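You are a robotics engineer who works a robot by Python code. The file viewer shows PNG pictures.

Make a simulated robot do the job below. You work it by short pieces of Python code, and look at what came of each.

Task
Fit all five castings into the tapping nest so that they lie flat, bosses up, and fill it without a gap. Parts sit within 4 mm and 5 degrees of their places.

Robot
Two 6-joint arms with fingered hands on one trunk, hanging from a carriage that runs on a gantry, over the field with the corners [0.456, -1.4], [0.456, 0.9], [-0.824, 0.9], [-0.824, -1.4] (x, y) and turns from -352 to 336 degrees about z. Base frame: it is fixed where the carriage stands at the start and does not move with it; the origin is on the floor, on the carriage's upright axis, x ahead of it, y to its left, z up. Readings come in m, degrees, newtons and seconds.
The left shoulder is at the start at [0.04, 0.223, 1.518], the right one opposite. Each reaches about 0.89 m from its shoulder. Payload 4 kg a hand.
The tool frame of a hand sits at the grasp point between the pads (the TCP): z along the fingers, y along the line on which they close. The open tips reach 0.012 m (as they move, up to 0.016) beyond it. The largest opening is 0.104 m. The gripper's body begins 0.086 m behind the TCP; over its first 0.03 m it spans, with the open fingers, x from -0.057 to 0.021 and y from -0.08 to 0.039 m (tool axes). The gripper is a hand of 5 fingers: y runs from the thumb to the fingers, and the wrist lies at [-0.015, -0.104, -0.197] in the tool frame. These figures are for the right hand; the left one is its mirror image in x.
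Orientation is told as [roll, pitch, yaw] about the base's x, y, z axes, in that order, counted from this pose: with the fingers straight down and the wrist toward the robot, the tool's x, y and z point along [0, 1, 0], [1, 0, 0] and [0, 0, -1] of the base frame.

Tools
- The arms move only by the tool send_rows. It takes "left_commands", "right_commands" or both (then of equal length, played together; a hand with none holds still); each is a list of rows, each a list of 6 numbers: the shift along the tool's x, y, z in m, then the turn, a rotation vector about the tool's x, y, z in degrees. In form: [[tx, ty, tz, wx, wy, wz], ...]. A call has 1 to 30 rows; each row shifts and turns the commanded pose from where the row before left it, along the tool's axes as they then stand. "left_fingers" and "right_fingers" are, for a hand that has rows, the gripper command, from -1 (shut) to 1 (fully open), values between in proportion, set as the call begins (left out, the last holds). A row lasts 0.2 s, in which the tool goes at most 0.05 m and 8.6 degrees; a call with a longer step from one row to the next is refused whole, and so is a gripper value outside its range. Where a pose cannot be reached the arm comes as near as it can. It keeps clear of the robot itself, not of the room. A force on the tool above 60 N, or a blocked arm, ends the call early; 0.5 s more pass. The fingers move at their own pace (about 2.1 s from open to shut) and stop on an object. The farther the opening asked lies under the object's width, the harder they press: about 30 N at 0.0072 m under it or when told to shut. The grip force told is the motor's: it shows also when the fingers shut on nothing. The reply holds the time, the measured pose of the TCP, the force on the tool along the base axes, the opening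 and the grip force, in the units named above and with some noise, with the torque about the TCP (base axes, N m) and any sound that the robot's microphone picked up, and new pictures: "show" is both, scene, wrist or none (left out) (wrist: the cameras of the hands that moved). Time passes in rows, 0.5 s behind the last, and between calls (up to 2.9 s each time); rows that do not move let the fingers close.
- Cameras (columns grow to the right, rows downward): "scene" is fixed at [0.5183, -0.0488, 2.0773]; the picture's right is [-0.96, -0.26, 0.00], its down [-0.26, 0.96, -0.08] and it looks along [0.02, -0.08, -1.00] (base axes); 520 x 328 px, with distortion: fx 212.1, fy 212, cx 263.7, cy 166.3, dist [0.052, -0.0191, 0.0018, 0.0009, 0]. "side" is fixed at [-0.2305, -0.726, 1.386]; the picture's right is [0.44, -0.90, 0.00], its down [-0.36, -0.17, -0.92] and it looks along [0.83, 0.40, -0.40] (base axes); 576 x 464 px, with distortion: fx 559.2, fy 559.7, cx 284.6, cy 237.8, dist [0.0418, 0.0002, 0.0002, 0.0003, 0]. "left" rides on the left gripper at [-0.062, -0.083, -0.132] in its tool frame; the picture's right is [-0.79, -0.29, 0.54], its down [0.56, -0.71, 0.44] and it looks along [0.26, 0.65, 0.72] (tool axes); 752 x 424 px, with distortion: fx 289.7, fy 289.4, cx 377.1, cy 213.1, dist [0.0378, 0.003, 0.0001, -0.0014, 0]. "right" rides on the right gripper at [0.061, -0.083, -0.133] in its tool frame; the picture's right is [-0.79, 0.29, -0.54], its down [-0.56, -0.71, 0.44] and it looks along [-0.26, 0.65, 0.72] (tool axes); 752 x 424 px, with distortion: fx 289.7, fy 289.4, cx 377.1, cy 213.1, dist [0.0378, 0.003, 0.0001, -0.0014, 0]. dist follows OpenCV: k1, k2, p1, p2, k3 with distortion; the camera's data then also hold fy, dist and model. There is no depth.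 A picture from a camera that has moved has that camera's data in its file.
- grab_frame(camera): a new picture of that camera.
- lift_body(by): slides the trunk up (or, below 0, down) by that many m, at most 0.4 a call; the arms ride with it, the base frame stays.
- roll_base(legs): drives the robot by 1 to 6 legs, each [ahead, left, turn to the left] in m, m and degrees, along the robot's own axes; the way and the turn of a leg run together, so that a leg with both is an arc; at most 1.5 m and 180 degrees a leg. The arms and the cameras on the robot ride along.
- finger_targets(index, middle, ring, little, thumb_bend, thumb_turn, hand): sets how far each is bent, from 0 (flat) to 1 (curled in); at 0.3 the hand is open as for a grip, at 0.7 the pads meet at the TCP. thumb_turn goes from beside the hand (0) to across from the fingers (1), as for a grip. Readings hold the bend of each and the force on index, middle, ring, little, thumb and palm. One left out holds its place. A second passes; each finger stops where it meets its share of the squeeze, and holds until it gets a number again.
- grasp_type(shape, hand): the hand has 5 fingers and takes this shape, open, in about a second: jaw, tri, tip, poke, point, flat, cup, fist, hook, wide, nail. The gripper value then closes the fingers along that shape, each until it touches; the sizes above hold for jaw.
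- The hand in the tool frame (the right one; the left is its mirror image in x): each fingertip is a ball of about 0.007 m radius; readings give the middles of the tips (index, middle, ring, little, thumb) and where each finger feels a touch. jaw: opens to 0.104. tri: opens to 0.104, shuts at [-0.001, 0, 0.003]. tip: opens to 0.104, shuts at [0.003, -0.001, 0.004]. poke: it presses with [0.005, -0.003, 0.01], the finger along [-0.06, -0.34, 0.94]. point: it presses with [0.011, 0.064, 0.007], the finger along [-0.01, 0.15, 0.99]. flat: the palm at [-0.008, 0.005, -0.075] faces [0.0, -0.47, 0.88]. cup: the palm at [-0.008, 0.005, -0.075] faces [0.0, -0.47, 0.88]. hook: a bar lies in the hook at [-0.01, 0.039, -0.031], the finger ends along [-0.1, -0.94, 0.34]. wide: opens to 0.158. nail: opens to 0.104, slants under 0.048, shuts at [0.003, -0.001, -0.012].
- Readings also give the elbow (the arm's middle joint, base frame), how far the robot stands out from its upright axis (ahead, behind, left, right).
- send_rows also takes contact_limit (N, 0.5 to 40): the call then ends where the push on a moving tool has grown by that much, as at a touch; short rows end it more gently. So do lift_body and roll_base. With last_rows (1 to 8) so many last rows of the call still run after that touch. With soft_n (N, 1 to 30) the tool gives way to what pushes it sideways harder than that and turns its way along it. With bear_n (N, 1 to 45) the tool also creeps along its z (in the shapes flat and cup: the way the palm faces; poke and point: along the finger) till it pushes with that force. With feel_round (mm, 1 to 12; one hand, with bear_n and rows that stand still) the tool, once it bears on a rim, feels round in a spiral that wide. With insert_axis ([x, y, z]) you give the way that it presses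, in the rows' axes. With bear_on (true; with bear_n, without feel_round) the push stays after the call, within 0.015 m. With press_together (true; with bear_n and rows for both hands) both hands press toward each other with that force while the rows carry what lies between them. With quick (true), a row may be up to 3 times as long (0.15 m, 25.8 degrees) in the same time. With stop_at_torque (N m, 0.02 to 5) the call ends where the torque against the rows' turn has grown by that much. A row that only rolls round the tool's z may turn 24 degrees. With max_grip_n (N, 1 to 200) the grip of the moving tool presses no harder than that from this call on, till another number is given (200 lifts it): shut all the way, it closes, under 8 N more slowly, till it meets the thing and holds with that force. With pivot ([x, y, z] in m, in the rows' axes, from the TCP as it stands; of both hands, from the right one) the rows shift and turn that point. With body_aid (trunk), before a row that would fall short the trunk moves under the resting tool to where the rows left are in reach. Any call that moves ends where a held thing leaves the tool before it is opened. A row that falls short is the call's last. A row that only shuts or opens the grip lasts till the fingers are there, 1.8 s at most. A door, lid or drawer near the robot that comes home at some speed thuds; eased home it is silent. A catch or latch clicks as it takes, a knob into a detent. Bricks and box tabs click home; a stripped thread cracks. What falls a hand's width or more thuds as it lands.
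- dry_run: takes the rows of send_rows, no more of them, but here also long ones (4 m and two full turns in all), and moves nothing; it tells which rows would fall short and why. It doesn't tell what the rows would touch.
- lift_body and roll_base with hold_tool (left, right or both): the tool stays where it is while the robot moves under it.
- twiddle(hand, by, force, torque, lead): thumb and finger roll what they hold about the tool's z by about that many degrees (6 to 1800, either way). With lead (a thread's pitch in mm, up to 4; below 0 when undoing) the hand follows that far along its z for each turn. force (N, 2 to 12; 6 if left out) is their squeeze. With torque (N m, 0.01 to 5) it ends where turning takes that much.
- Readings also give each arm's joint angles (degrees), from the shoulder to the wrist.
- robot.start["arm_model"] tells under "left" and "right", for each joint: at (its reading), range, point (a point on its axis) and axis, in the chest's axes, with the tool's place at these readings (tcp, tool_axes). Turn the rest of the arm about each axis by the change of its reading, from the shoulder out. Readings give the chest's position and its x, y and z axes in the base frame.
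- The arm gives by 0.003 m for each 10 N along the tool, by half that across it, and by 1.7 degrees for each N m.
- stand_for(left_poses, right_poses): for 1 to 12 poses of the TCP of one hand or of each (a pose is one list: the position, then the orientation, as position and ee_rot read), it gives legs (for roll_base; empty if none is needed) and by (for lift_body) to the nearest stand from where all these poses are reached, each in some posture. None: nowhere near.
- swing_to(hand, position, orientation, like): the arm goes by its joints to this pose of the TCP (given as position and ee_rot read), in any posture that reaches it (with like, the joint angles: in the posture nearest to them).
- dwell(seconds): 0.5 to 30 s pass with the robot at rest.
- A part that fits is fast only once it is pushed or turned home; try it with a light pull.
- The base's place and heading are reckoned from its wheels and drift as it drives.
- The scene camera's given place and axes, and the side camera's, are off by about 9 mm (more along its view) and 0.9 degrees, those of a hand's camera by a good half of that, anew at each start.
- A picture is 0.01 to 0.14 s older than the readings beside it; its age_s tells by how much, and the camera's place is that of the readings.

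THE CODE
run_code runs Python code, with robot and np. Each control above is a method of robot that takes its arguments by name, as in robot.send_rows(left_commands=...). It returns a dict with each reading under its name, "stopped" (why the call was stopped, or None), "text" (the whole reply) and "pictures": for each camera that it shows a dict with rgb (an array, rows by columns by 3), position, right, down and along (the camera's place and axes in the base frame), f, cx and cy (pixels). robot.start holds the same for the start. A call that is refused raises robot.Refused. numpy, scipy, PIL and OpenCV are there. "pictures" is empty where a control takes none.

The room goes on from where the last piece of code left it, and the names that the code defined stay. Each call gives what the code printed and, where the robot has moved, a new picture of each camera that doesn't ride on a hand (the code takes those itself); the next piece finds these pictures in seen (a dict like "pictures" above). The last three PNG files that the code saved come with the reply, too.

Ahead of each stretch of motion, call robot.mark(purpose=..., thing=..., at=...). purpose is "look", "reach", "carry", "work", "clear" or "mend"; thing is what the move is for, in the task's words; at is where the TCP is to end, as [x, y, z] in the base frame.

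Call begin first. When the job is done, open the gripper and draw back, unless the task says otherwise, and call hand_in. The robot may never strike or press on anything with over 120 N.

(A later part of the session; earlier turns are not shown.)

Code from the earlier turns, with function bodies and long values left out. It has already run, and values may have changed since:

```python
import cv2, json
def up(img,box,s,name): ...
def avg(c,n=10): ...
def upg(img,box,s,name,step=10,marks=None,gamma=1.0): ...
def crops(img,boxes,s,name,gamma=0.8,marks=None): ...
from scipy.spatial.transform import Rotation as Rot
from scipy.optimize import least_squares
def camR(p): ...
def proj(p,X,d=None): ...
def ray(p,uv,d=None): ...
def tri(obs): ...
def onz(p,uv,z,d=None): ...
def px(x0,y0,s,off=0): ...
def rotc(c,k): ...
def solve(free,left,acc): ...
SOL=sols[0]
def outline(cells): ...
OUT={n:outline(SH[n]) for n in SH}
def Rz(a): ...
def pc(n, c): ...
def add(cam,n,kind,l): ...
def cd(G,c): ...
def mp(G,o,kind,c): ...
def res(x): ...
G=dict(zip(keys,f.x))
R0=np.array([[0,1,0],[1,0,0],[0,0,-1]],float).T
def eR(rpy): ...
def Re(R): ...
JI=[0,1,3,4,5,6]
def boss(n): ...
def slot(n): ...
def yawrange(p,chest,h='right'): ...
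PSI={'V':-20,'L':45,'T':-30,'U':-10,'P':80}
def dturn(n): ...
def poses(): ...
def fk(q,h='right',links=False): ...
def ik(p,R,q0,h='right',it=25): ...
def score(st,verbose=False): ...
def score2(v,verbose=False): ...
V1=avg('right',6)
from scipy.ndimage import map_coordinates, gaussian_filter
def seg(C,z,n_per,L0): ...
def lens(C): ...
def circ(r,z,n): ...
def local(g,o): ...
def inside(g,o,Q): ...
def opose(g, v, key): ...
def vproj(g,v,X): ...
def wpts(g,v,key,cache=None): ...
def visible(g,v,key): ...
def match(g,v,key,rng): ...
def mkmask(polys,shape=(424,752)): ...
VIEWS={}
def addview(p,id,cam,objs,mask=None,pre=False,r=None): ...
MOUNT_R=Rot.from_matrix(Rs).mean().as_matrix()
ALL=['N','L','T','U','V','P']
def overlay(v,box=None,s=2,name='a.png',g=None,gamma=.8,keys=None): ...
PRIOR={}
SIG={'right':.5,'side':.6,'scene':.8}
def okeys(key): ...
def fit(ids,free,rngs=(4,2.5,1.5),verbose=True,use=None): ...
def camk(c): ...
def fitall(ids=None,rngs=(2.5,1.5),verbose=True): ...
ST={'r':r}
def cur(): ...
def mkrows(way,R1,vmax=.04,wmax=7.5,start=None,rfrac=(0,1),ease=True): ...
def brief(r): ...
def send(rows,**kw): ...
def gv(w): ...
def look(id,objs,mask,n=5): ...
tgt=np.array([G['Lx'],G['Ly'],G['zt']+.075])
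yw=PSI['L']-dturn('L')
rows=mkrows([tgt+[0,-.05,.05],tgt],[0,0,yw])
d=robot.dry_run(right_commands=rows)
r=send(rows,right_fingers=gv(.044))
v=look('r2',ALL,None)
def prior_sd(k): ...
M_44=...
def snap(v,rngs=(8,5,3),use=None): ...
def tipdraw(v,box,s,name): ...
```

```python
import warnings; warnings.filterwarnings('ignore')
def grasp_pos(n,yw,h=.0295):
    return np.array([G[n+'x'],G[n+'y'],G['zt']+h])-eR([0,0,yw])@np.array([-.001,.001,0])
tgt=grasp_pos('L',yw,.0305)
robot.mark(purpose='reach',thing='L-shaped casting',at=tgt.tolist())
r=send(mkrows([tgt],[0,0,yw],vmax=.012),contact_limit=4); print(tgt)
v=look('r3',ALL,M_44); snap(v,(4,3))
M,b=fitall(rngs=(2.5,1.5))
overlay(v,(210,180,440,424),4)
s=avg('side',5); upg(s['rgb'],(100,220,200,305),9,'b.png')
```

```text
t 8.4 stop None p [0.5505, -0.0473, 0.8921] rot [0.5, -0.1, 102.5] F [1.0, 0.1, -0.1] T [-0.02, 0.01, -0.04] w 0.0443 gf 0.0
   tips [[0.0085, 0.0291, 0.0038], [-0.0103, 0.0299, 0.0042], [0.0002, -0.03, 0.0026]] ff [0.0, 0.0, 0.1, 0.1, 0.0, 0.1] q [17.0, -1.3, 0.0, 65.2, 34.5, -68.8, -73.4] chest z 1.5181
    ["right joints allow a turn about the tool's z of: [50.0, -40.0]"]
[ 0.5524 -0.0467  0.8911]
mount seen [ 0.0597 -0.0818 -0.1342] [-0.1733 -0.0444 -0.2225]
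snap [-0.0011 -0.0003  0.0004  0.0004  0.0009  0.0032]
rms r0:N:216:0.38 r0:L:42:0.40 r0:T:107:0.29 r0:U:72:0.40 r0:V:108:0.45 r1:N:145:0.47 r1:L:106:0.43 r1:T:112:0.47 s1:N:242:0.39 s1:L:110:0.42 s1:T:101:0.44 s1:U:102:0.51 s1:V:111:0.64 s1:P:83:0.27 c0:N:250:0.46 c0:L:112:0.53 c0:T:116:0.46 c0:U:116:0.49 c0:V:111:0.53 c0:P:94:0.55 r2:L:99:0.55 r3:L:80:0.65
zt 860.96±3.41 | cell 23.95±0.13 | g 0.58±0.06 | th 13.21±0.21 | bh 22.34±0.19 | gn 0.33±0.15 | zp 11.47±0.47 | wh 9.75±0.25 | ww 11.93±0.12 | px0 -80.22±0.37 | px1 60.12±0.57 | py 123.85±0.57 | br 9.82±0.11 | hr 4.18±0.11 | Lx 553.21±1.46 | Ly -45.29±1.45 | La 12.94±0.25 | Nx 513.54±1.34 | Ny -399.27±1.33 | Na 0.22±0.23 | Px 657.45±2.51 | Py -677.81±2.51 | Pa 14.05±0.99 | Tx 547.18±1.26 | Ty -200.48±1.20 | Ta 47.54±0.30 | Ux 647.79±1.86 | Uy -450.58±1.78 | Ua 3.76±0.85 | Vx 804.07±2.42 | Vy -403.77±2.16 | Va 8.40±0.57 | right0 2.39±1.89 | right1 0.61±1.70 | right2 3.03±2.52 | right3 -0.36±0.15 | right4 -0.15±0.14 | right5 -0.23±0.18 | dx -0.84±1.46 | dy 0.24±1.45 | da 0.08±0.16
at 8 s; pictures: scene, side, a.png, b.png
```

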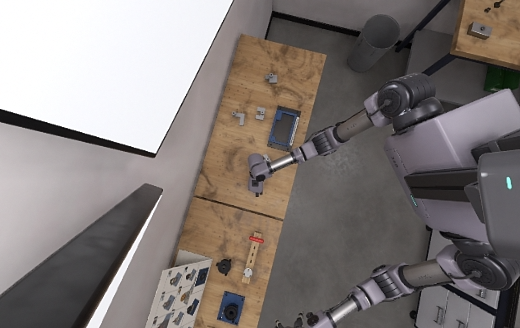

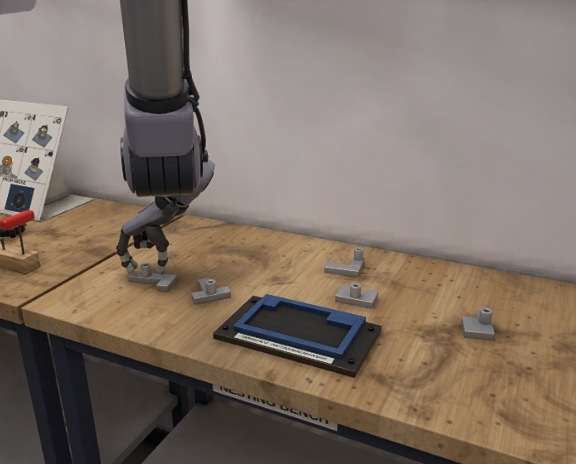

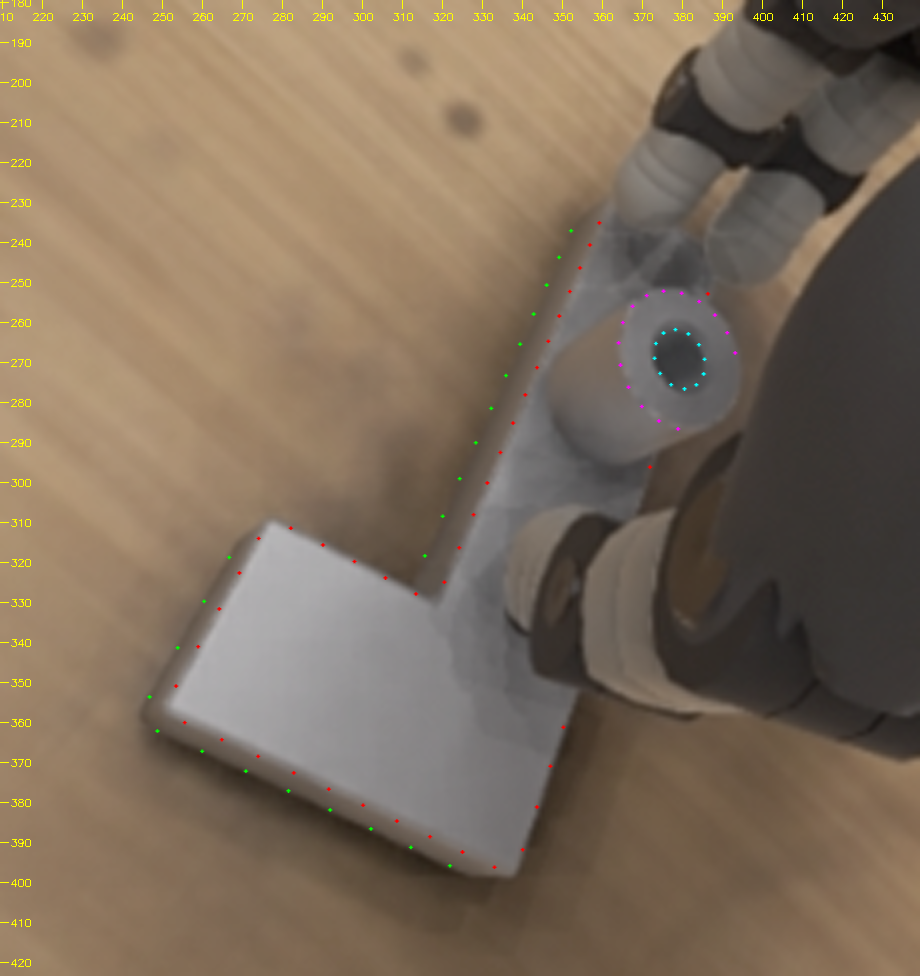

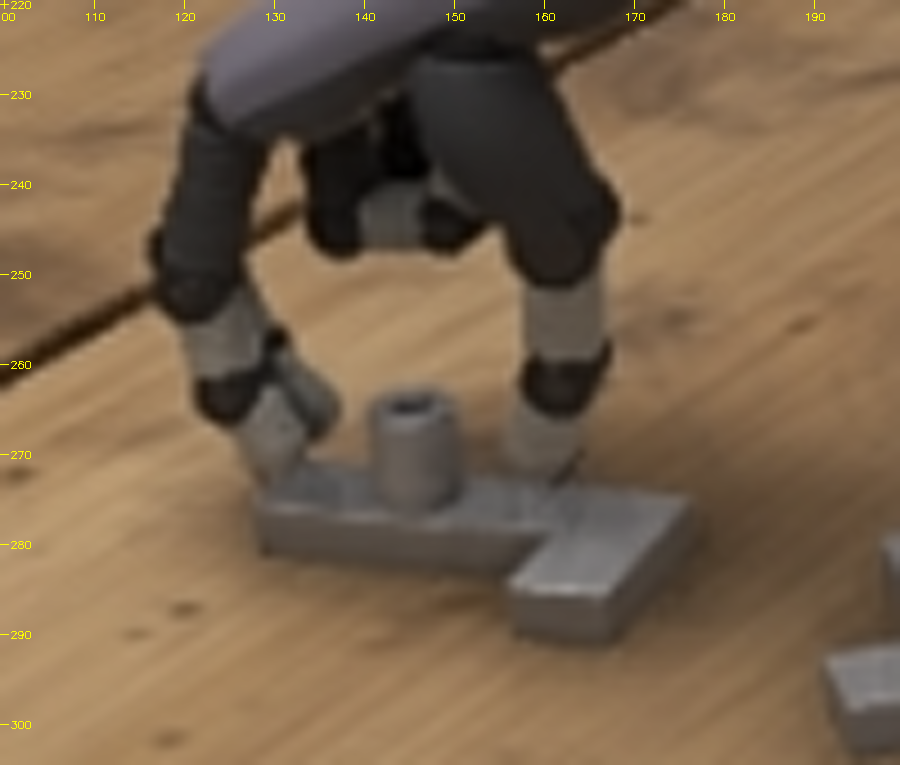

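```python
def topview(v,box,res=.0005,z=None,d=None):
    xs=np.arange(box[0],box[1],res); ys=np.arange(box[2],box[3],res); XX,YY=np.meshgrid(xs[::-1],ys[::-1],indexing='ij')
    X=np.c_[XX.ravel(),YY.ravel(),np.full(XX.size,G['zt'] if z is None else z)]
    uv=vproj(G,v,X) if d is None else proj(v,X,d)
    return cv2.remap(v['rgb'],uv[:,0].reshape(XX.shape).astype(np.float32),uv[:,1].reshape(XX.shape).astype(np.float32),cv2.INTER_CUBIC)
for i in ['r0','r1','r2','r3']:
    v_=VIEWS[i]; tp=np.array(v_['position'])-v_['tR']@np.array([.061,-.083,-.133])
    print(i,'cam-derived',tp,Re(v_['tR']).round(2),'reading',v_['r']['right_position'],v_['r']['right_ee_rot'],'corr',cd(G,i+'_'))
    rr=v_['r']; T,RR=fk(np.array(rr['right_joint angles'])[JI]); Rc=np.array(rr['chest axes']).T
    print('    fk',Rc@T+rr['chest position'],Re(Rc@RR).round(2))
def hp(v):
    if 'hp' not in v:
        g=np.log(v['rgb'].astype(np.float32).mean(2)+10); v['hp']=g
    return v['hp']
def texalign(va,vb,box,res=.0007):
    xs=np.arange(box[0],box[1],res); ys=np.arange(box[2],box[3],res); XX,YY=np.meshgrid(xs,ys,indexing='ij')
    X=np.c_[XX.ravel(),YY.ravel(),np.full(XX.size,G['zt'])]
    def samp(v,d):
        uv=proj(v,X,d); a=uv[:,0].reshape(XX.shape).astype(np.float32); b=uv[:,1].reshape(XX.shape).astype(np.float32)
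        im=map_coordinates(hp(v),[b,a],order=1,mode='nearest'); bad=cv2.remap(v['tm'],a,b,cv2.INTER_NEAREST,borderValue=1)
        return gaussian_filter(im,1.3)-gaussian_filter(im,6),bad
    A,ba=samp(va,cd(G,'right')); d0=cd(G,'right'); B,bb=samp(vb,d0); ok=cv2.dilate((ba|bb),np.ones((19,19),np.uint8))==0
    f=least_squares(lambda d:(samp(vb,d0+d-1)[0]-A)[ok][::3],np.ones(6),diff_step=1e-5,x_scale=.001,loss='soft_l1',f_scale=.01)
    return f.x-1,ok.sum(),np.corrcoef(samp(vb,d0+f.x-1)[0][ok],A[ok])[0,1]
def texmask(v):
    m=v['mask'].copy()
    for key in v['objs']:
        X,_,_=wpts(G,v,key); Xc=(X-v['position'])@camR(v)
        if (Xc[:,2]>.03).all() and (np.hypot(Xc[:,0],Xc[:,1])<2.2*Xc[:,2]).all(): cv2.fillConvexPoly(m,cv2.convexHull(vproj(G,v,X).astype(np.int32)),1)
    v['tm']=m
for i in ['r2','r3']: texmask(VIEWS[i])
d,n,c=texalign(VIEWS['r2'],VIEWS['r3'],(.385,.53,-.13,.10)); v3=VIEWS['r3']; print(camR(v3)@d[:3],np.degrees(camR(v3)@d[3:]),n,c)
def viareading(v):
    w=dict(v); Rt=eR(v['r']['right_ee_rot']); Rc=Rt@MOUNT_R
    w.update(position=np.array(v['r']['right_position'])+Rt@np.array([.061,-.082,-.133]),right=Rc[:,0],down=Rc[:,1],along=Rc[:,2]); return w
d,n,c=texalign(viareading(VIEWS['r2']),viareading(VIEWS['r3']),(.385,.53,-.13,.10)); print(camR(v3)@d[:3],np.degrees(camR(v3)@d[3:]),n,c)
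```

```text
r0 cam-derived [ 0.3185 -0.4145  1.0619] [0.06 0.04 0.16] reading [0.3168, -0.4149, 1.0623] [0.1, 0.0, 0.1] corr [-0.0001  0.0001  0.0002 -0.0006 -0.0007  0.0002]
    fk [ 0.3172 -0.4151  1.0619] [0.05 0.02 0.02]
r1 cam-derived [ 0.5654 -0.3561  1.0619] [ 0.04 -0.04 37.74] reading [0.564, -0.3582, 1.0619] [0.0, 0.0, 37.8] corr [ 0.0001  0.     -0.0001 -0.0005 -0.0004 -0.0009]
    fk [ 0.5639 -0.3566  1.0625] [-0.03 -0.03 37.75]
r2 cam-derived [ 0.5497 -0.0415  0.9359] [ -0.03   0.04 102.69] reading [0.5511, -0.0418, 0.9359] [-0.2, 0.0, 102.6] corr [ 0.0005  0.0001 -0.0001 -0.0002  0.001  -0.0008]
    fk [ 0.5495 -0.0418  0.9361] [ -0.11   0.1  102.6 ]
r3 cam-derived [ 0.5518 -0.0462  0.8932] [  0.34   0.12 102.59] reading [0.5505, -0.0473, 0.8921] [0.5, -0.1, 102.5] corr [-0.0004 -0.0002  0.0001  0.0004 -0.0003  0.0009]
    fk [ 0.5501 -0.0459  0.8926] [  0.46   0.01 102.5 ]
[-0.0011 -0.0003 -0.0011] [ 0.0659  0.0847 -0.0581] 61656 0.9960744088891537
[ 0.001   0.0008 -0.0001] [-0.0527 -0.2636 -0.0682] 61252 0.9946880646527577
at 8 s; pictures: none, as the robot has not moved
```

```python
MOUNT_t=np.array([.061,-.0825,-.133])
def fkpose(rr):
    T,RR=fk(np.array(rr['right_joint angles'])[JI]); Rc=np.array(rr['chest axes']).T; U,_,Vt=np.linalg.svd(Rc@RR)
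    return Rc@T+rr['chest position'],U@Vt
def cur():
    rr=ST['r']; a,Ra=fkpose(rr)
    return (a+rr['right_position'])/2,Rot.from_matrix([Ra,eR(rr['right_ee_rot'])]).mean().as_matrix()
def fuse(v):
    if 'raw' not in v: v['raw']={k:v[k] for k in ['position','right','down','along']}
    R1=camR(v['raw'])@MOUNT_R.T; p1=v['raw']['position']-R1@MOUNT_t; p2,R2=fkpose(v['r'])
    tp=(p1+p2+np.array(v['r']['right_position']))/3; tR=Rot.from_matrix([R1,R2,eR(v['r']['right_ee_rot'])]).mean().as_matrix(); Rc=tR@MOUNT_R
    v.update(tp=tp,tR=tR,position=tp+tR@MOUNT_t,right=Rc[:,0],down=Rc[:,1],along=Rc[:,2])
def true_tool(g,v):
    # tool pose with this view's own correction
    d=cd(g,v['id']+'_'); Rc=camR(v); dR=Rc@Rot.from_rotvec(d[3:]).as_matrix()@Rc.T; c=v['position']
    return c+Rc@d[:3]+dR@(v['tp']-c),dR@v['tR']
def opose(g,v,key):
    if key[1:2]=='h':
        tp,tR=true_tool(g,v)
        R=tR@Rot.from_rotvec([g[key+'rx'],g[key+'ry'],0]).as_matrix()@R0.T@Rz(g[key+'a'])
        return R,tp+tR@np.array([g[key+'x'],g[key+'y'],g[key+'z']])-R@[0,0,g['th']+g['bh']/2]
    return Rz(g[key+'a']),np.array([g[key+'x'],g[key+'y'],g['zt']+(g['zp'] if key[1:2]=='n' else 0)])
def look(id,objs,mask,n=6):
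    p=avg('right',n); v=addview(p,id,'right',objs,mask); v['r']=ST['r']; fuse(v); return v
for i in ['r0','r1','r2','r3']: fuse(VIEWS[i]); snap(VIEWS[i],(3,2))
SIG.update(side=.9,scene=1.5)
M,b=fitall()
for i in ['r0','r1','r2','r3']: print(cd(G,i+'_'))
tp,tR=true_tool(G,VIEWS['r3']); print('boss in tool',tR.T@(np.array([G['Lx'],G['Ly'],G['zt']+G['th']+G['bh']/2])-tp))
tgt=grasp_pos('L',yw,.029)
robot.mark(purpose='reach',thing='L-shaped casting',at=tgt.tolist())
rows=mkrows([tgt],[0,0,yw],start=(tp,tR)); print(rows)
r=send(rows+[[0]*6]*4,right_fingers=-1,max_grip_n=20)
v=look('r4',['N','L'],M_44)
overlay(v,(210,180,440,424),4)
```

```text
snap [-0.0001 -0.0003  0.0008  0.0002 -0.0016 -0.0006]
snap [ 0.0006 -0.0007  0.0006 -0.0009 -0.0013 -0.0001]
snap [ 0.0004 -0.0001 -0.0003  0.0003 -0.0003 -0.0014]
snap [ 0.0005  0.0005 -0.0002  0.0004  0.0006  0.0013]
rms r0:N:216:0.38 r0:L:42:0.40 r0:T:107:0.29 r0:U:72:0.50 r0:V:108:0.45 r1:N:145:0.46 r1:L:106:0.43 r1:T:112:0.47 r1:V:3:0.36 s1:N:242:0.39 s1:L:110:0.42 s1:T:101:0.44 s1:U:102:0.51 s1:V:111:0.64 s1:P:84:0.32 c0:N:249:0.46 c0:L:112:0.53 c0:T:116:0.46 c0:U:116:0.49 c0:V:111:0.53 c0:P:97:0.56 r2:L:99:0.54 r3:L:81:0.66
zt 860.22±3.43 | cell 24.02±0.13 | g 0.58±0.06 | th 13.24±0.23 | bh 22.38±0.20 | gn 0.34±0.16 | zp 11.45±0.57 | wh 9.69±0.29 | ww 11.94±0.12 | px0 -80.47±0.39 | px1 60.25±0.59 | py 124.19±0.59 | br 9.86±0.12 | hr 4.20±0.11 | Lx 552.68±1.49 | Ly -44.87±1.48 | La 12.89±0.25 | Nx 512.92±1.37 | Ny -399.78±1.35 | Na 0.22±0.23 | Px 656.93±2.68 | Py -679.09±2.59 | Pa 14.02±1.45 | Tx 546.62±1.29 | Ty -200.47±1.21 | Ta 47.54±0.31 | Ux 647.33±1.91 | Uy -451.23±1.81 | Ua 3.27±1.02 | Vx 804.11±2.49 | Vy -404.30±2.20 | Va 8.33±0.59 | right0 2.29±1.93 | right1 0.47±1.72 | right2 3.08±2.54 | right3 -0.35±0.15 | right4 -0.17±0.14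 | right5 -0.21±0.18 | dx -0.04±1.47 | dy 0.31±1.45 | da 0.01±0.16
[-0.0002  0.0001  0.0002 -0.0007 -0.0006 -0.0001]
[ 0.0001  0.     -0.0001 -0.0005 -0.0003 -0.0006]
[ 0.0001 -0.0002 -0.      0.0005  0.0001 -0.0003]
[ 0.0001  0.0001 -0.     -0.0001  0.0005  0.0005]
boss in tool [-0.002   0.0014  0.008 ]
[[-0.0010098264041065524, 0.0003583260513793363, 0.003476498901746391, 0.007073291530694325, -0.4289245343892033, -0.07490638679687486]]
t 9.9 stop None p [0.5531, -0.0467, 0.8883] rot [-0.2, 0.0, 102.5] F [-0.1, 0.6, 0.6] T [0.01, -0.01, -0.04] w 0.0148 gf 2.9
   tips [[0.0071, 0.0122, 0.0041], [-0.0105, 0.0109, 0.0041], [-0.0005, -0.0194, 0.0026]] ff [0.1, 0.7, 0.1, 0.0, 0.3, 0.1] q [17.2, -1.3, 0.0, 64.3, 34.6, -67.7, -74.2] chest z 1.5181
    ["right joints allow a turn about the tool's z of: [50.0, -40.0]", 'right_mean force: [0.06, 0.0, 0.21]', 'right_touch: [-, [-0.008, 0.0046, 0.0043], -, -, -]']
at 10 s; pictures: scene, side, a.png
```

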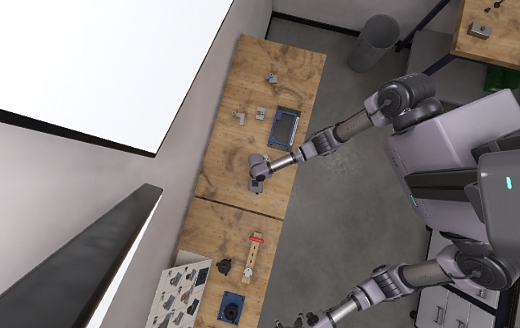

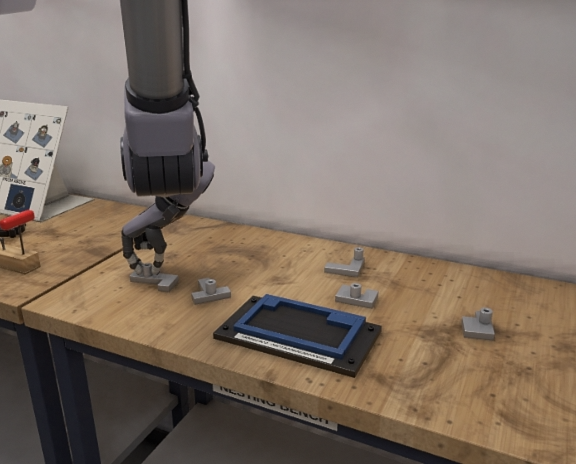

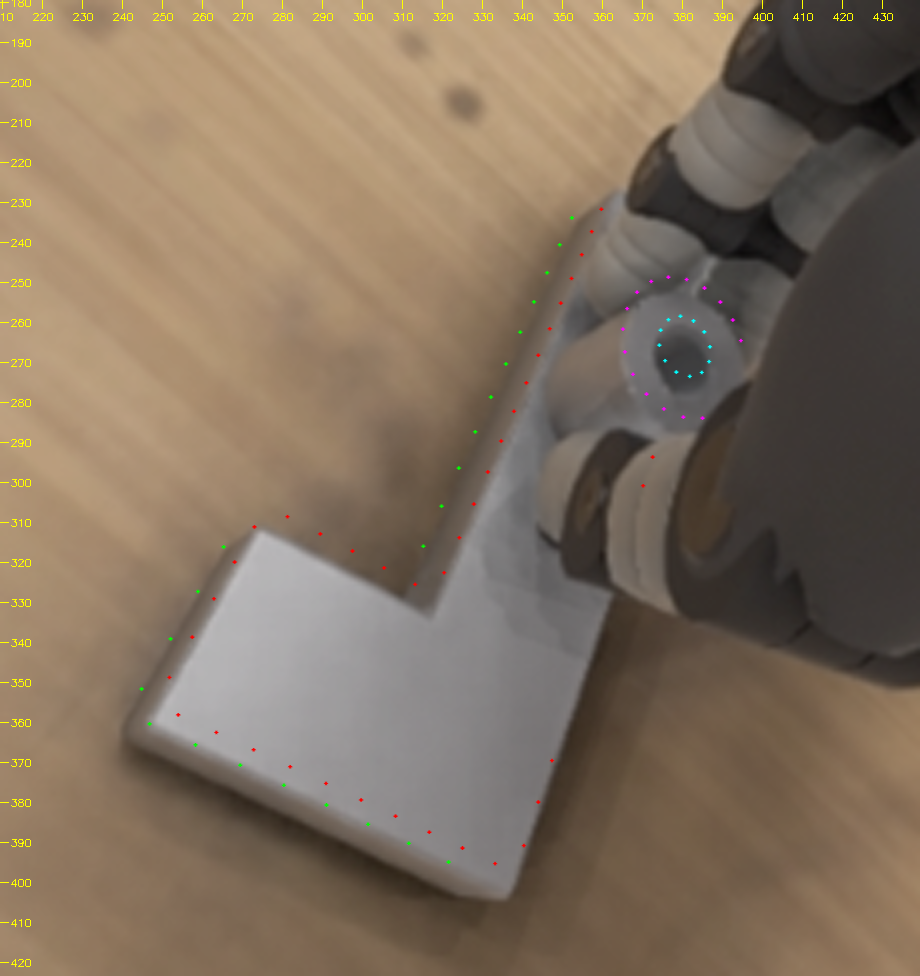

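```python
r=robot.dwell(seconds=.5); ST['r']=r; brief(r)
v=look('r4',['N','L'],M_44)
overlay(v,(210,180,440,424),4)
```

```text
t 10.4 stop None p [0.5528, -0.0468, 0.888] rot [-0.2, 0.0, 102.5] F [-0.4, -0.6, 0.0] T [0.05, 0.0, 0.01] w 0.0135 gf 14.3
   tips [[0.0061, 0.0109, 0.0038], [-0.0104, 0.01, 0.003], [-0.0002, -0.0169, 0.0032]] ff [3.9, 4.2, 0.0, 0.1, 8.1, 0.0] q [17.2, -1.3, 0.0, 64.2, 34.6, -67.7, -74.2] chest z 1.5181
    ['right_mean force: [0.21, -0.28, 0.09]', 'right_touch: [[0.0051, 0.0056, 0.004], [-0.0087, 0.0062, 0.0036], -, -, [-0.0009, -0.0114, 0.0032]]']
at 10 s; pictures: scene, side, a.png
```

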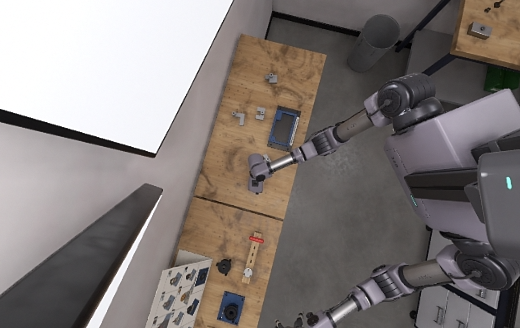

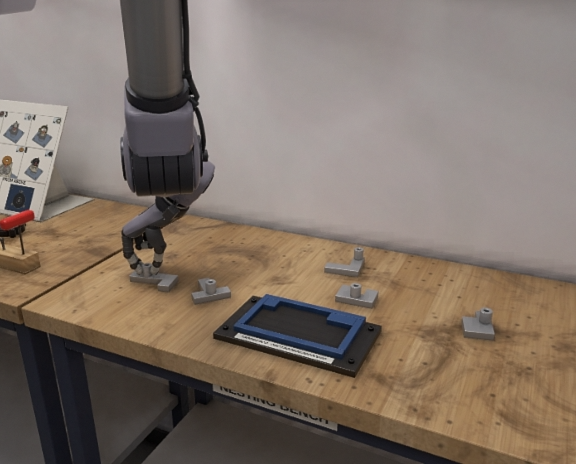

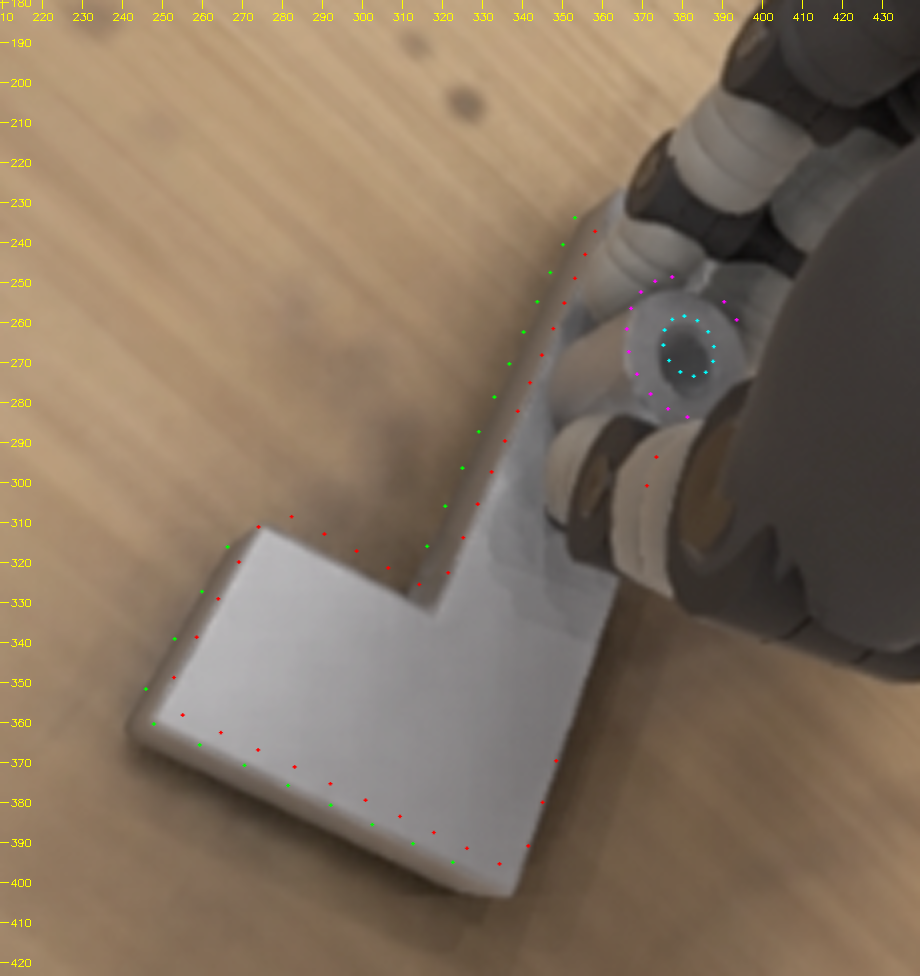

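```python
M_cl=mkmask([[(752,424),(600,424),(530,325),(450,358),(425,355),(385,340),(348,324),(342,300),(345,284),(360,279),(385,279),(396,268),(394,254),(380,248),(368,251),(358,261),(351,248),(362,222),(372,202),(388,178),(405,160),(458,124),(500,108),(752,150)]])
v['mask']=M_cl; v['objs']=['N','Lg']
def newkey(k,src):
    for s in 'xya': G[k+s]=G[src+s]
newkey('Lg','L'); G['Lgy']-=.002
fit(['r4'],okeys('Lg'),(5,3,2))
def init_held(v,n,src,key=None):
    key=key or n+'h'; tp,tR=true_tool(G,v); R,t=opose(G,v,src); c=tR.T@(t+R@[0,0,G['th']+G['bh']/2]-tp)
    G.update({key+'x':c[0],key+'y':c[1],key+'z':c[2],key+'a':np.radians((np.degrees(G[src+'a'])-Re(tR)[2]+180)%360-180),key+'rx':0.,key+'ry':0.}); print('held',c,np.degrees(G[key+'a']))
init_held(v,'L','Lg')
def slotpose(n,off=(0,0)):
    k,o,_=SOL[n]; return Rz(G['Na'])@np.array([(o[0]-1.5)*G['cell']+off[0],(o[1]-3)*G['cell']+off[1],0])+[G['Nx'],G['Ny'],G['zt']+G['zp']],G['Na']+k*np.pi/2
def tool_for(key,t,a):
    # tool pose that puts the held casting level with its base at t, yaw a
    Rp=Rz(a); Rrel=Rot.from_rotvec([G[key+'rx'],G[key+'ry'],0]).as_matrix()@R0.T@Rz(G[key+'a']); tR=Rp@Rrel.T
    return t+Rp@[0,0,G['th']+G['bh']/2]-tR@np.array([G[key+'x'],G[key+'y'],G[key+'z']]),tR
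t,a=slotpose('L'); tp,tR=tool_for('Lh',t+[0,0,G['wh']+.014],a); print(tp,Re(tR))
p0,_=cur()
rows=mkrows([p0+[0,0,.062],[tp[0],tp[1],p0[2]+.062],tp],Re(tR),vmax=.035,rfrac=(.2,.85)); print(len(rows),np.round(rows,3)[:4])
print(robot.dry_run(right_commands=rows)['text'])
robot.mark(purpose='carry',thing='L-shaped casting',at=tp.tolist())
r=send(rows)
v=look('r5',['N','Lh','T','U','V'],M_cl); overlay(v)
```

```text
rms r4:Lg:80:0.72
Lgx 553.46±0.13 | Lgy -47.09±0.07 | Lga 12.83±0.19
held [-0.001  -0.0011  0.004 ] -89.67726625106647
[ 0.5478 -0.3746  0.9238] [ 0.      0.     89.8962]
15 [[-0.     0.    -0.015  0.     0.     0.   ]
 [ 0.    -0.001 -0.019  0.     0.     0.   ]
 [ 0.003 -0.012 -0.019  0.     0.     0.   ]
 [ 0.006 -0.025 -0.007  0.001  0.004  0.311]]
every row is in reach
right fingertips at the last pose, as now bent (base frame): [[0.542, -0.363, 0.92], [0.558, -0.364, 0.921], [0.574, -0.382, 0.982], [0.59, -0.385, 0.989], [0.548, -0.391, 0.921]]
t 13.6 stop stopped in row 14 (right hand): the held thing left the tool; the commanded pose is now the measured one p [0.5491, -0.3409, 0.9506] rot [-0.1, 0.1, 90.1] F [-0.5, -0.5, 0.3] T [0.04, 0.0, 0.01] w 0.0 gf 4.3
   tips [[0.0059, 0.0051, 0.0038], [-0.0094, 0.0037, 0.0046], [0.0004, -0.0082, 0.0028]] ff [0.0, 0.0, 0.0, 0.1, 0.1, 0.0] q [-23.1, 42.8, 0.0, 102.9, 71.4, -52.4, -57.6] chest z 1.5188
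    ["right joints allow a turn about the tool's z of: [190.0, -80.0]", 'stopped in row 14 (right hand): the held thing left the tool; the commanded pose is now the measured one']
at 14 s; pictures: scene, side, a.png
```

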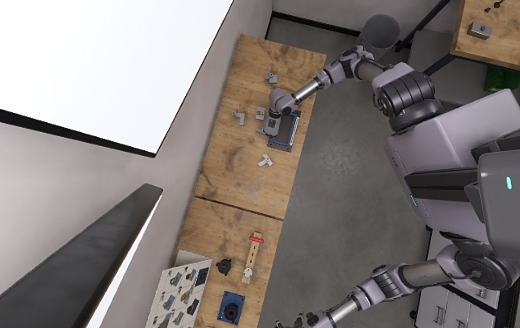

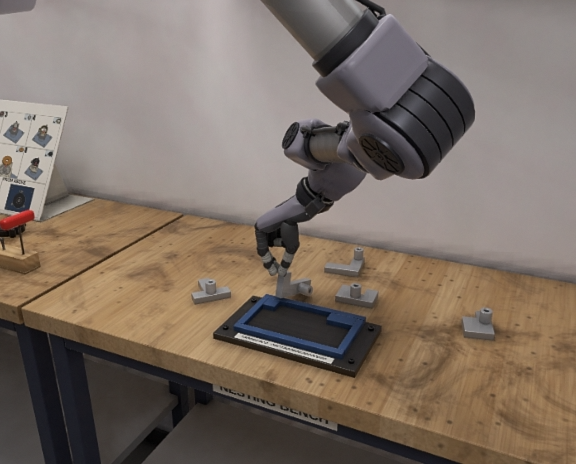

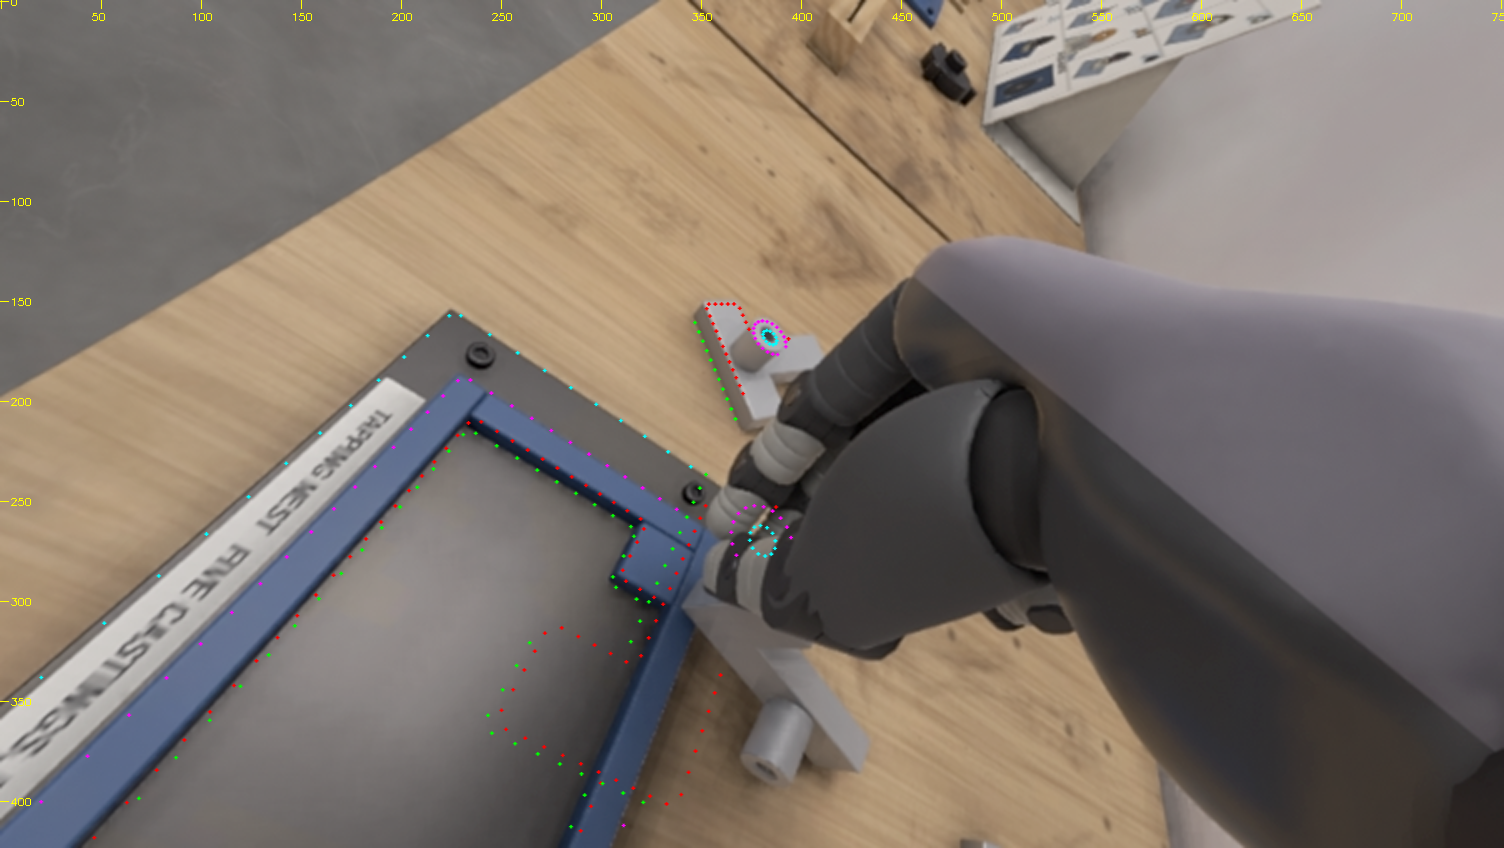

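```python
print(r['text'])
s=avg('side',8); c=avg('scene',8); v5=avg('right',8)
upg(s['rgb'],(240,230,350,320),10,'a.png',gamma=.8)
upg(v5['rgb'],(290,230,470,424),6,'b.png',gamma=.7)
upg(c['rgb'],(225,90,310,180),10,'c.png',gamma=.8)
```

```text
t: 13.6
left_position: [0.2693, 0.4735, 1.0616]
left_ee_rot: [-0.1, 0.0, 37.7]
left_contact_force: [-0.3, -0.3, -2.0]
left_ft_torque: [0.01, 0.02, -0.02]
left_width: 0.1038
left_gripper_force: 0.0
left_shape: jaw
left_bend: [0.3, 0.3, 0.3, 0.3, 0.3, 0.98]
left_finger forces: [0.0, 0.0, 0.0, 0.0, 0.1, 0.0]
left_fingertips: [[-0.0107, 0.0582, 0.0026], [0.0099, 0.0589, 0.0044], [0.0311, 0.0595, -0.0001], [0.0546, 0.0555, -0.0186], [-0.0001, -0.0594, 0.0017]]
left_joint angles: [21.2, 21.0, 0.0, 79.4, 22.5, -64.4, -4.2]
left_elbow: [-0.0065, 0.1651, 1.2299]
right_position: [0.5491, -0.3409, 0.9506]
right_ee_rot: [-0.1, 0.1, 90.1]
right_contact_force: [-0.5, -0.5, 0.3]
right_ft_torque: [0.04, 0.0, 0.01]
right_width: 0.0
right_gripper_force: 4.3
right_shape: tri
right_bend: [0.7, 0.71, 0.95, 0.97, 0.7, 1.0]
right_finger forces: [0.0, 0.0, 0.0, 0.1, 0.1, 0.0]
right_fingertips: [[0.0059, 0.0051, 0.0038], [-0.0094, 0.0037, 0.0046], [-0.0254, -0.0081, -0.056], [-0.0423, -0.0085, -0.0616], [0.0004, -0.0082, 0.0028]]
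right_joint angles: [-23.1, 42.8, 0.0, 102.9, 71.4, -52.4, -57.6]
right_elbow: [0.3116, -0.6052, 1.2753]
right joints allow a turn about the tool's z of: [190.0, -80.0]
trunk travel left (down, up): [-0.691, 0.109]
robot x, y, heading: [0.0622, -0.2216, 37.4]
stands out: [0.668, 0.094, 0.486, 0.536]
chest position: [0.0592, -0.223, 1.5188]
chest axes: [[0.7914, 0.6113, -0.0002], [-0.6113, 0.7914, -0.0005], [-0.0001, 0.0005, 1.0]]
stopped in row 14 (right hand): the held thing left the tool; the commanded pose is now the measured one
at 14 s; pictures: a.png, b.png, c.png
```

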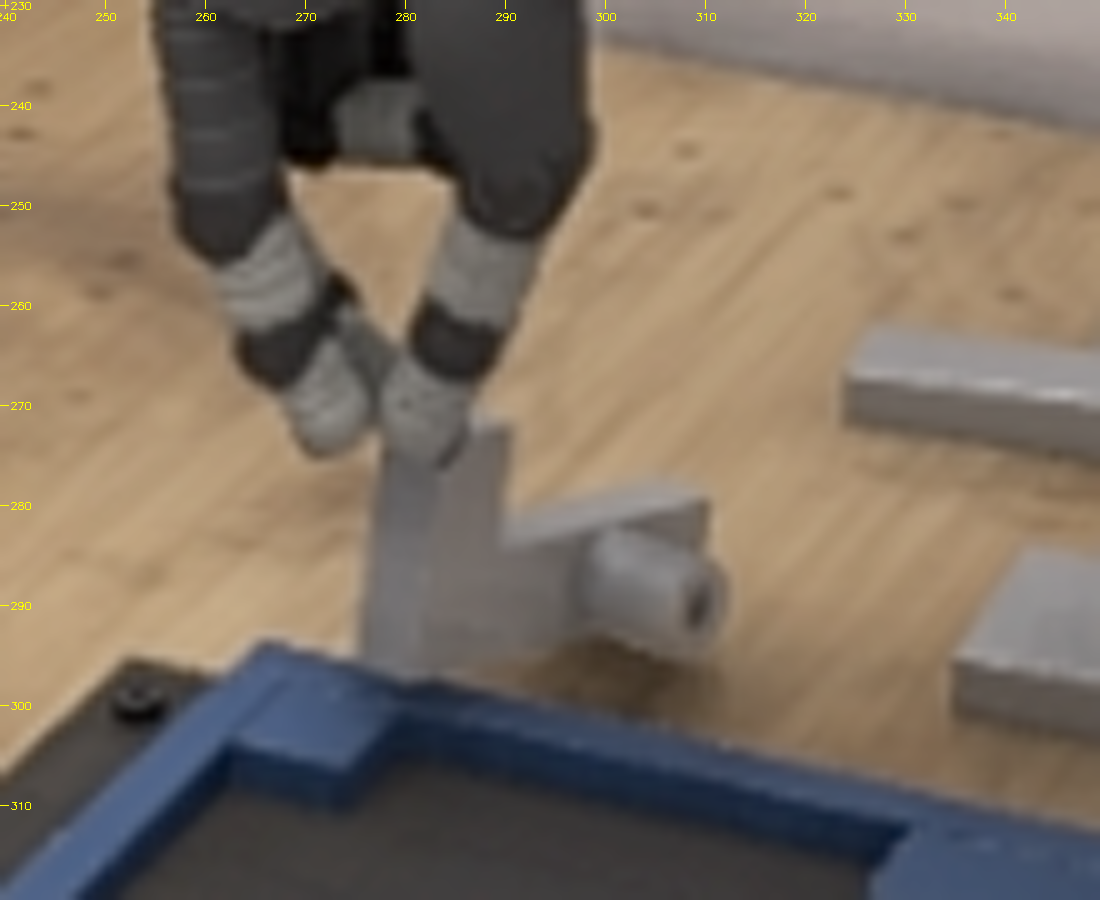

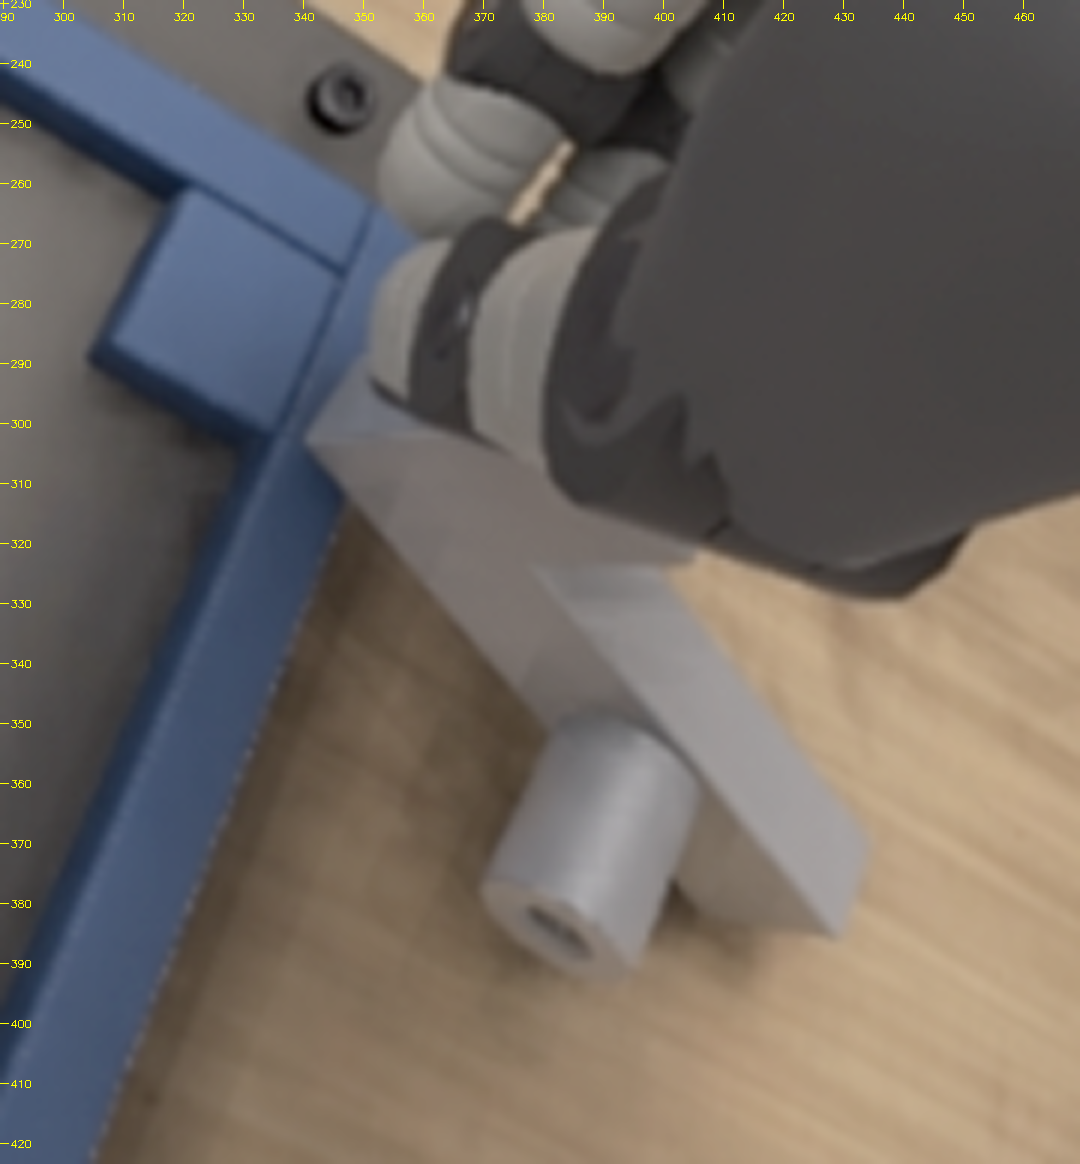

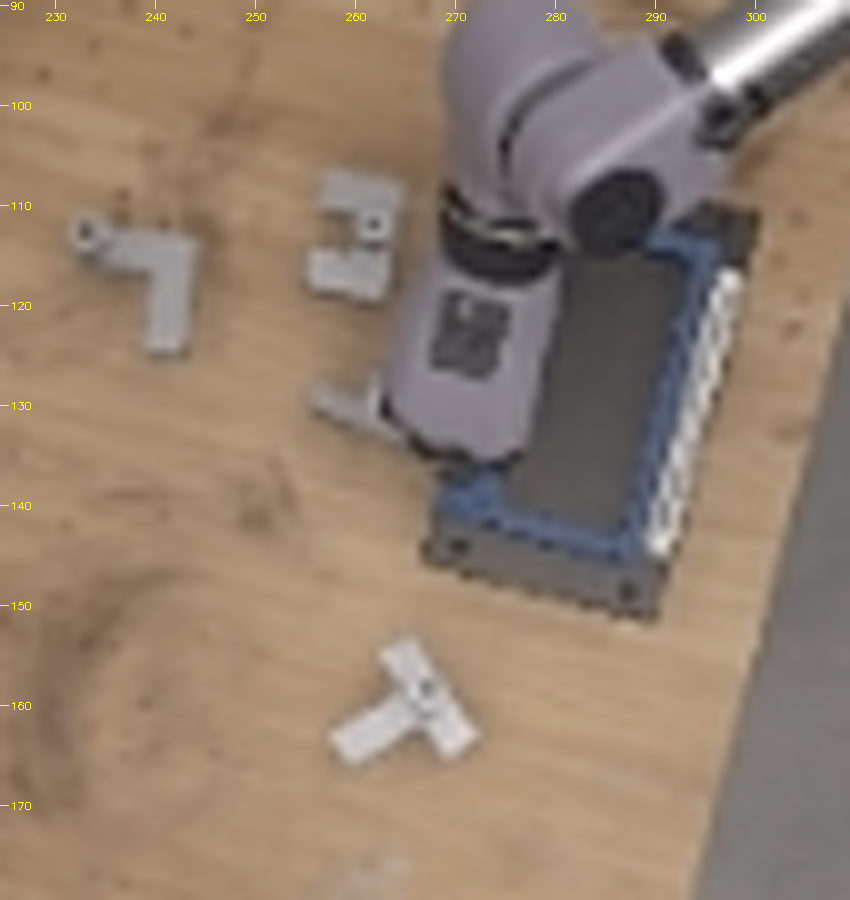

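```python
_opose=opose
def opose(g,v,key):
    if key[1:2]=='f':
        return Rot.from_rotvec([g[key+'rx'],g[key+'ry'],g[key+'a']]).as_matrix()@RF[key],np.array([g[key+'x'],g[key+'y'],g[key+'z']])
    return _opose(g,v,key)
def okeys(key): return [key+s for s in (['x','y','z','a','rx','ry'] if key[1:2] in('h','f') else 'xya')]
M_sh=mkmask([[(752,424),(575,424),(535,322),(495,320),(455,320),(440,334),(408,326),(380,316),(348,298),(347,275),(349,250),(362,225),(388,190),(410,165),(458,128),(500,108),(752,150)]])
v=VIEWS['r5']; v['mask']=M_sh; v['objs']=['N','T']; v['rgb']=v5['rgb']; v.pop('sm',None); snap(v,(4,3))
vs=addview(s,'s2','side',['N','T','U','V','P'],mkmask([[(250,180),(305,180),(303,255),(288,275),(283,279),(266,278),(252,255)]],(464,576)))
B=px(290,230,6); A_=px(240,230,10)
c_=G['cell']; gg=G['g']; th=G['th']
def Lp(c,z): i=pc('L',c); return np.r_[OUT['L'][0][i]*c_-OUT['L'][1][i]*gg,z]
corr=[(v,Lp((.5,-2.5),th),B(305,440)),(v,Lp((-.5,1.5),th),B(838,938)),(v,Lp((-.5,1.5),0),B(872,850)),(v,Lp((-.5,-1.5),th),B(527,567)),(v,np.array([0,0,th+G['bh']]),B(555,930)),(v,Lp((-1.5,-1.5),th),B(694,560)),
 (vs,np.array([0,0,th+G['bh']]),A_(697,602)),(vs,Lp((-.5,1.5),th),A_(711,498)),(vs,Lp((-.5,-1.5),th),A_(503,548)),(vs,Lp((-1.5,-1.5),th),A_(512,427)),(vs,Lp((.5,-2.5),th),A_(420,680))]
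R_in=np.array([[0,0,-1],[1,0,0],[0,-1,0]],float).T
f=least_squares(lambda x:np.concatenate([vproj(G,vv,(Rot.from_rotvec(x[3:]).as_matrix()@R_in@X+x[:3])[None])[0]-uv for vv,X,uv in corr]),[.62,-.35,.88,0,0,0],x_scale=.01)
print(f.x,f.fun.round(1))
RF={'Lf':Rot.from_rotvec(f.x[3:]).as_matrix()@R_in}; G.update(Lfx=f.x[0],Lfy=f.x[1],Lfz=f.x[2],Lfrx=0.,Lfry=0.,Lfa=0.)
v['objs'].append('Lf'); vs['objs'].append('Lf'); VIEWS['r4']['objs']=['Lg']
M,b=fitall()
R,t=opose(G,v,'Lf'); print(R,t)
for c in OUT['L'][0]: print(c,R@Lp(c,0)+t,R@Lp(c,G['th'])+t)
print('boss top',R@[0,0,G['th']+G['bh']]+t)
overlay(v,(200,130,470,424),4); overlay(vs,(190,230,390,380),7,'b.png')
```

```text
snap [ 0.0013 -0.0007  0.0001 -0.0067 -0.0015  0.    ]
[ 0.6249 -0.3385  0.8805 -0.0054  0.2523 -0.2096] [-0.7  0.   0.4  0.7 -0.3 -1.1  1.4 -0.6 -0.2  0.4 -0.2  0.2  0.7  0.8  0.8 -0.3 -0.3  0.1  0.5 -0.4 -1.   0.9]
rms r0:N:215:0.39 r0:L:43:0.39 r0:T:107:0.28 r0:U:72:0.50 r0:V:108:0.43 r1:N:145:0.48 r1:L:106:0.42 r1:T:112:0.47 r1:V:3:0.44 s1:N:242:0.39 s1:L:110:0.42 s1:T:101:0.46 s1:U:102:0.51 s1:V:111:0.64 s1:P:83:0.26 c0:N:248:0.46 c0:L:112:0.53 c0:T:116:0.46 c0:U:116:0.50 c0:V:111:0.54 c0:P:97:0.56 r2:L:99:0.57 r3:L:81:0.66 r4:Lg:78:0.61 r5:N:150:0.60 r5:T:74:0.32 r5:Lf:78:0.54 s2:N:240:0.43 s2:T:101:0.47 s2:U:102:0.48 s2:V:110:0.62 s2:P:85:0.27 s2:Lf:85:0.56
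zt 860.03±3.07 | cell 24.05±0.09 | g 0.59±0.05 | th 13.25±0.18 | bh 22.36±0.14 | gn 0.26±0.13 | zp 11.08±0.43 | wh 9.57±0.22 | ww 12.03±0.09 | px0 -80.65±0.25 | px1 60.25±0.54 | py 124.33±0.38 | br 9.87±0.09 | hr 4.12±0.09 | Lx 553.07±1.11 | Ly -44.79±1.15 | La 12.76±0.20 | Lfx 625.34±1.27 | Lfy -338.42±1.19 | Lfz 879.42±3.16 | Lfa -0.08±0.32 | Lfrx 0.73±0.38 | Lfry -0.17±0.47 | Lgx 553.94±1.23 | Lgy -46.99±1.26 | Lga 12.72±0.29 | Nx 512.70±0.98 | Ny -399.87±1.02 | Na 0.11±0.16 | Px 655.06±1.93 | Py -679.61±1.78 | Pa 13.88±1.05 | Tx 546.60±0.96 | Ty -200.47±0.99 | Ta 47.35±0.24 | Ux 646.40±1.37 | Uy -451.67±1.31 | Ua 3.18±0.88 | Vx 803.16±1.72 | Vy -405.04±1.58 | Va 8.12±0.54 | right0 2.78±1.73 | right1 0.46±1.52 | right2 3.22±2.32 | right3 -0.49±0.12 | right4 -0.21±0.11 | right5 -0.09±0.13 | dx 0.41±1.37 | dy -0.41±1.38 | da 0.01±0.15
[[-0.2455  0.9471 -0.2066]
 [ 0.0336 -0.2047 -0.9782]
 [-0.9688 -0.2471  0.0184]] [ 0.6253 -0.3384  0.8794]
[-1.5 -2.5] [ 0.5777 -0.3274  0.9285] [ 0.575  -0.3404  0.9287]
[ 0.5 -2.5] [ 0.5662 -0.3259  0.883 ] [ 0.5635 -0.3388  0.8833]
[0.5 1.5] [ 0.6561 -0.3453  0.8596] [ 0.6534 -0.3583  0.8598]
[-0.5  1.5] [ 0.6617 -0.3461  0.8817] [ 0.659 -0.359  0.882]
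[-0.5 -1.5] [ 0.5935 -0.3313  0.8995] [ 0.5907 -0.3443  0.8998]
[-1.5 -1.5] [ 0.5994 -0.3321  0.9228] [ 0.5966 -0.3451  0.9231]
boss top [ 0.618  -0.3732  0.8801]
at 14 s; pictures: a.png, b.png
```

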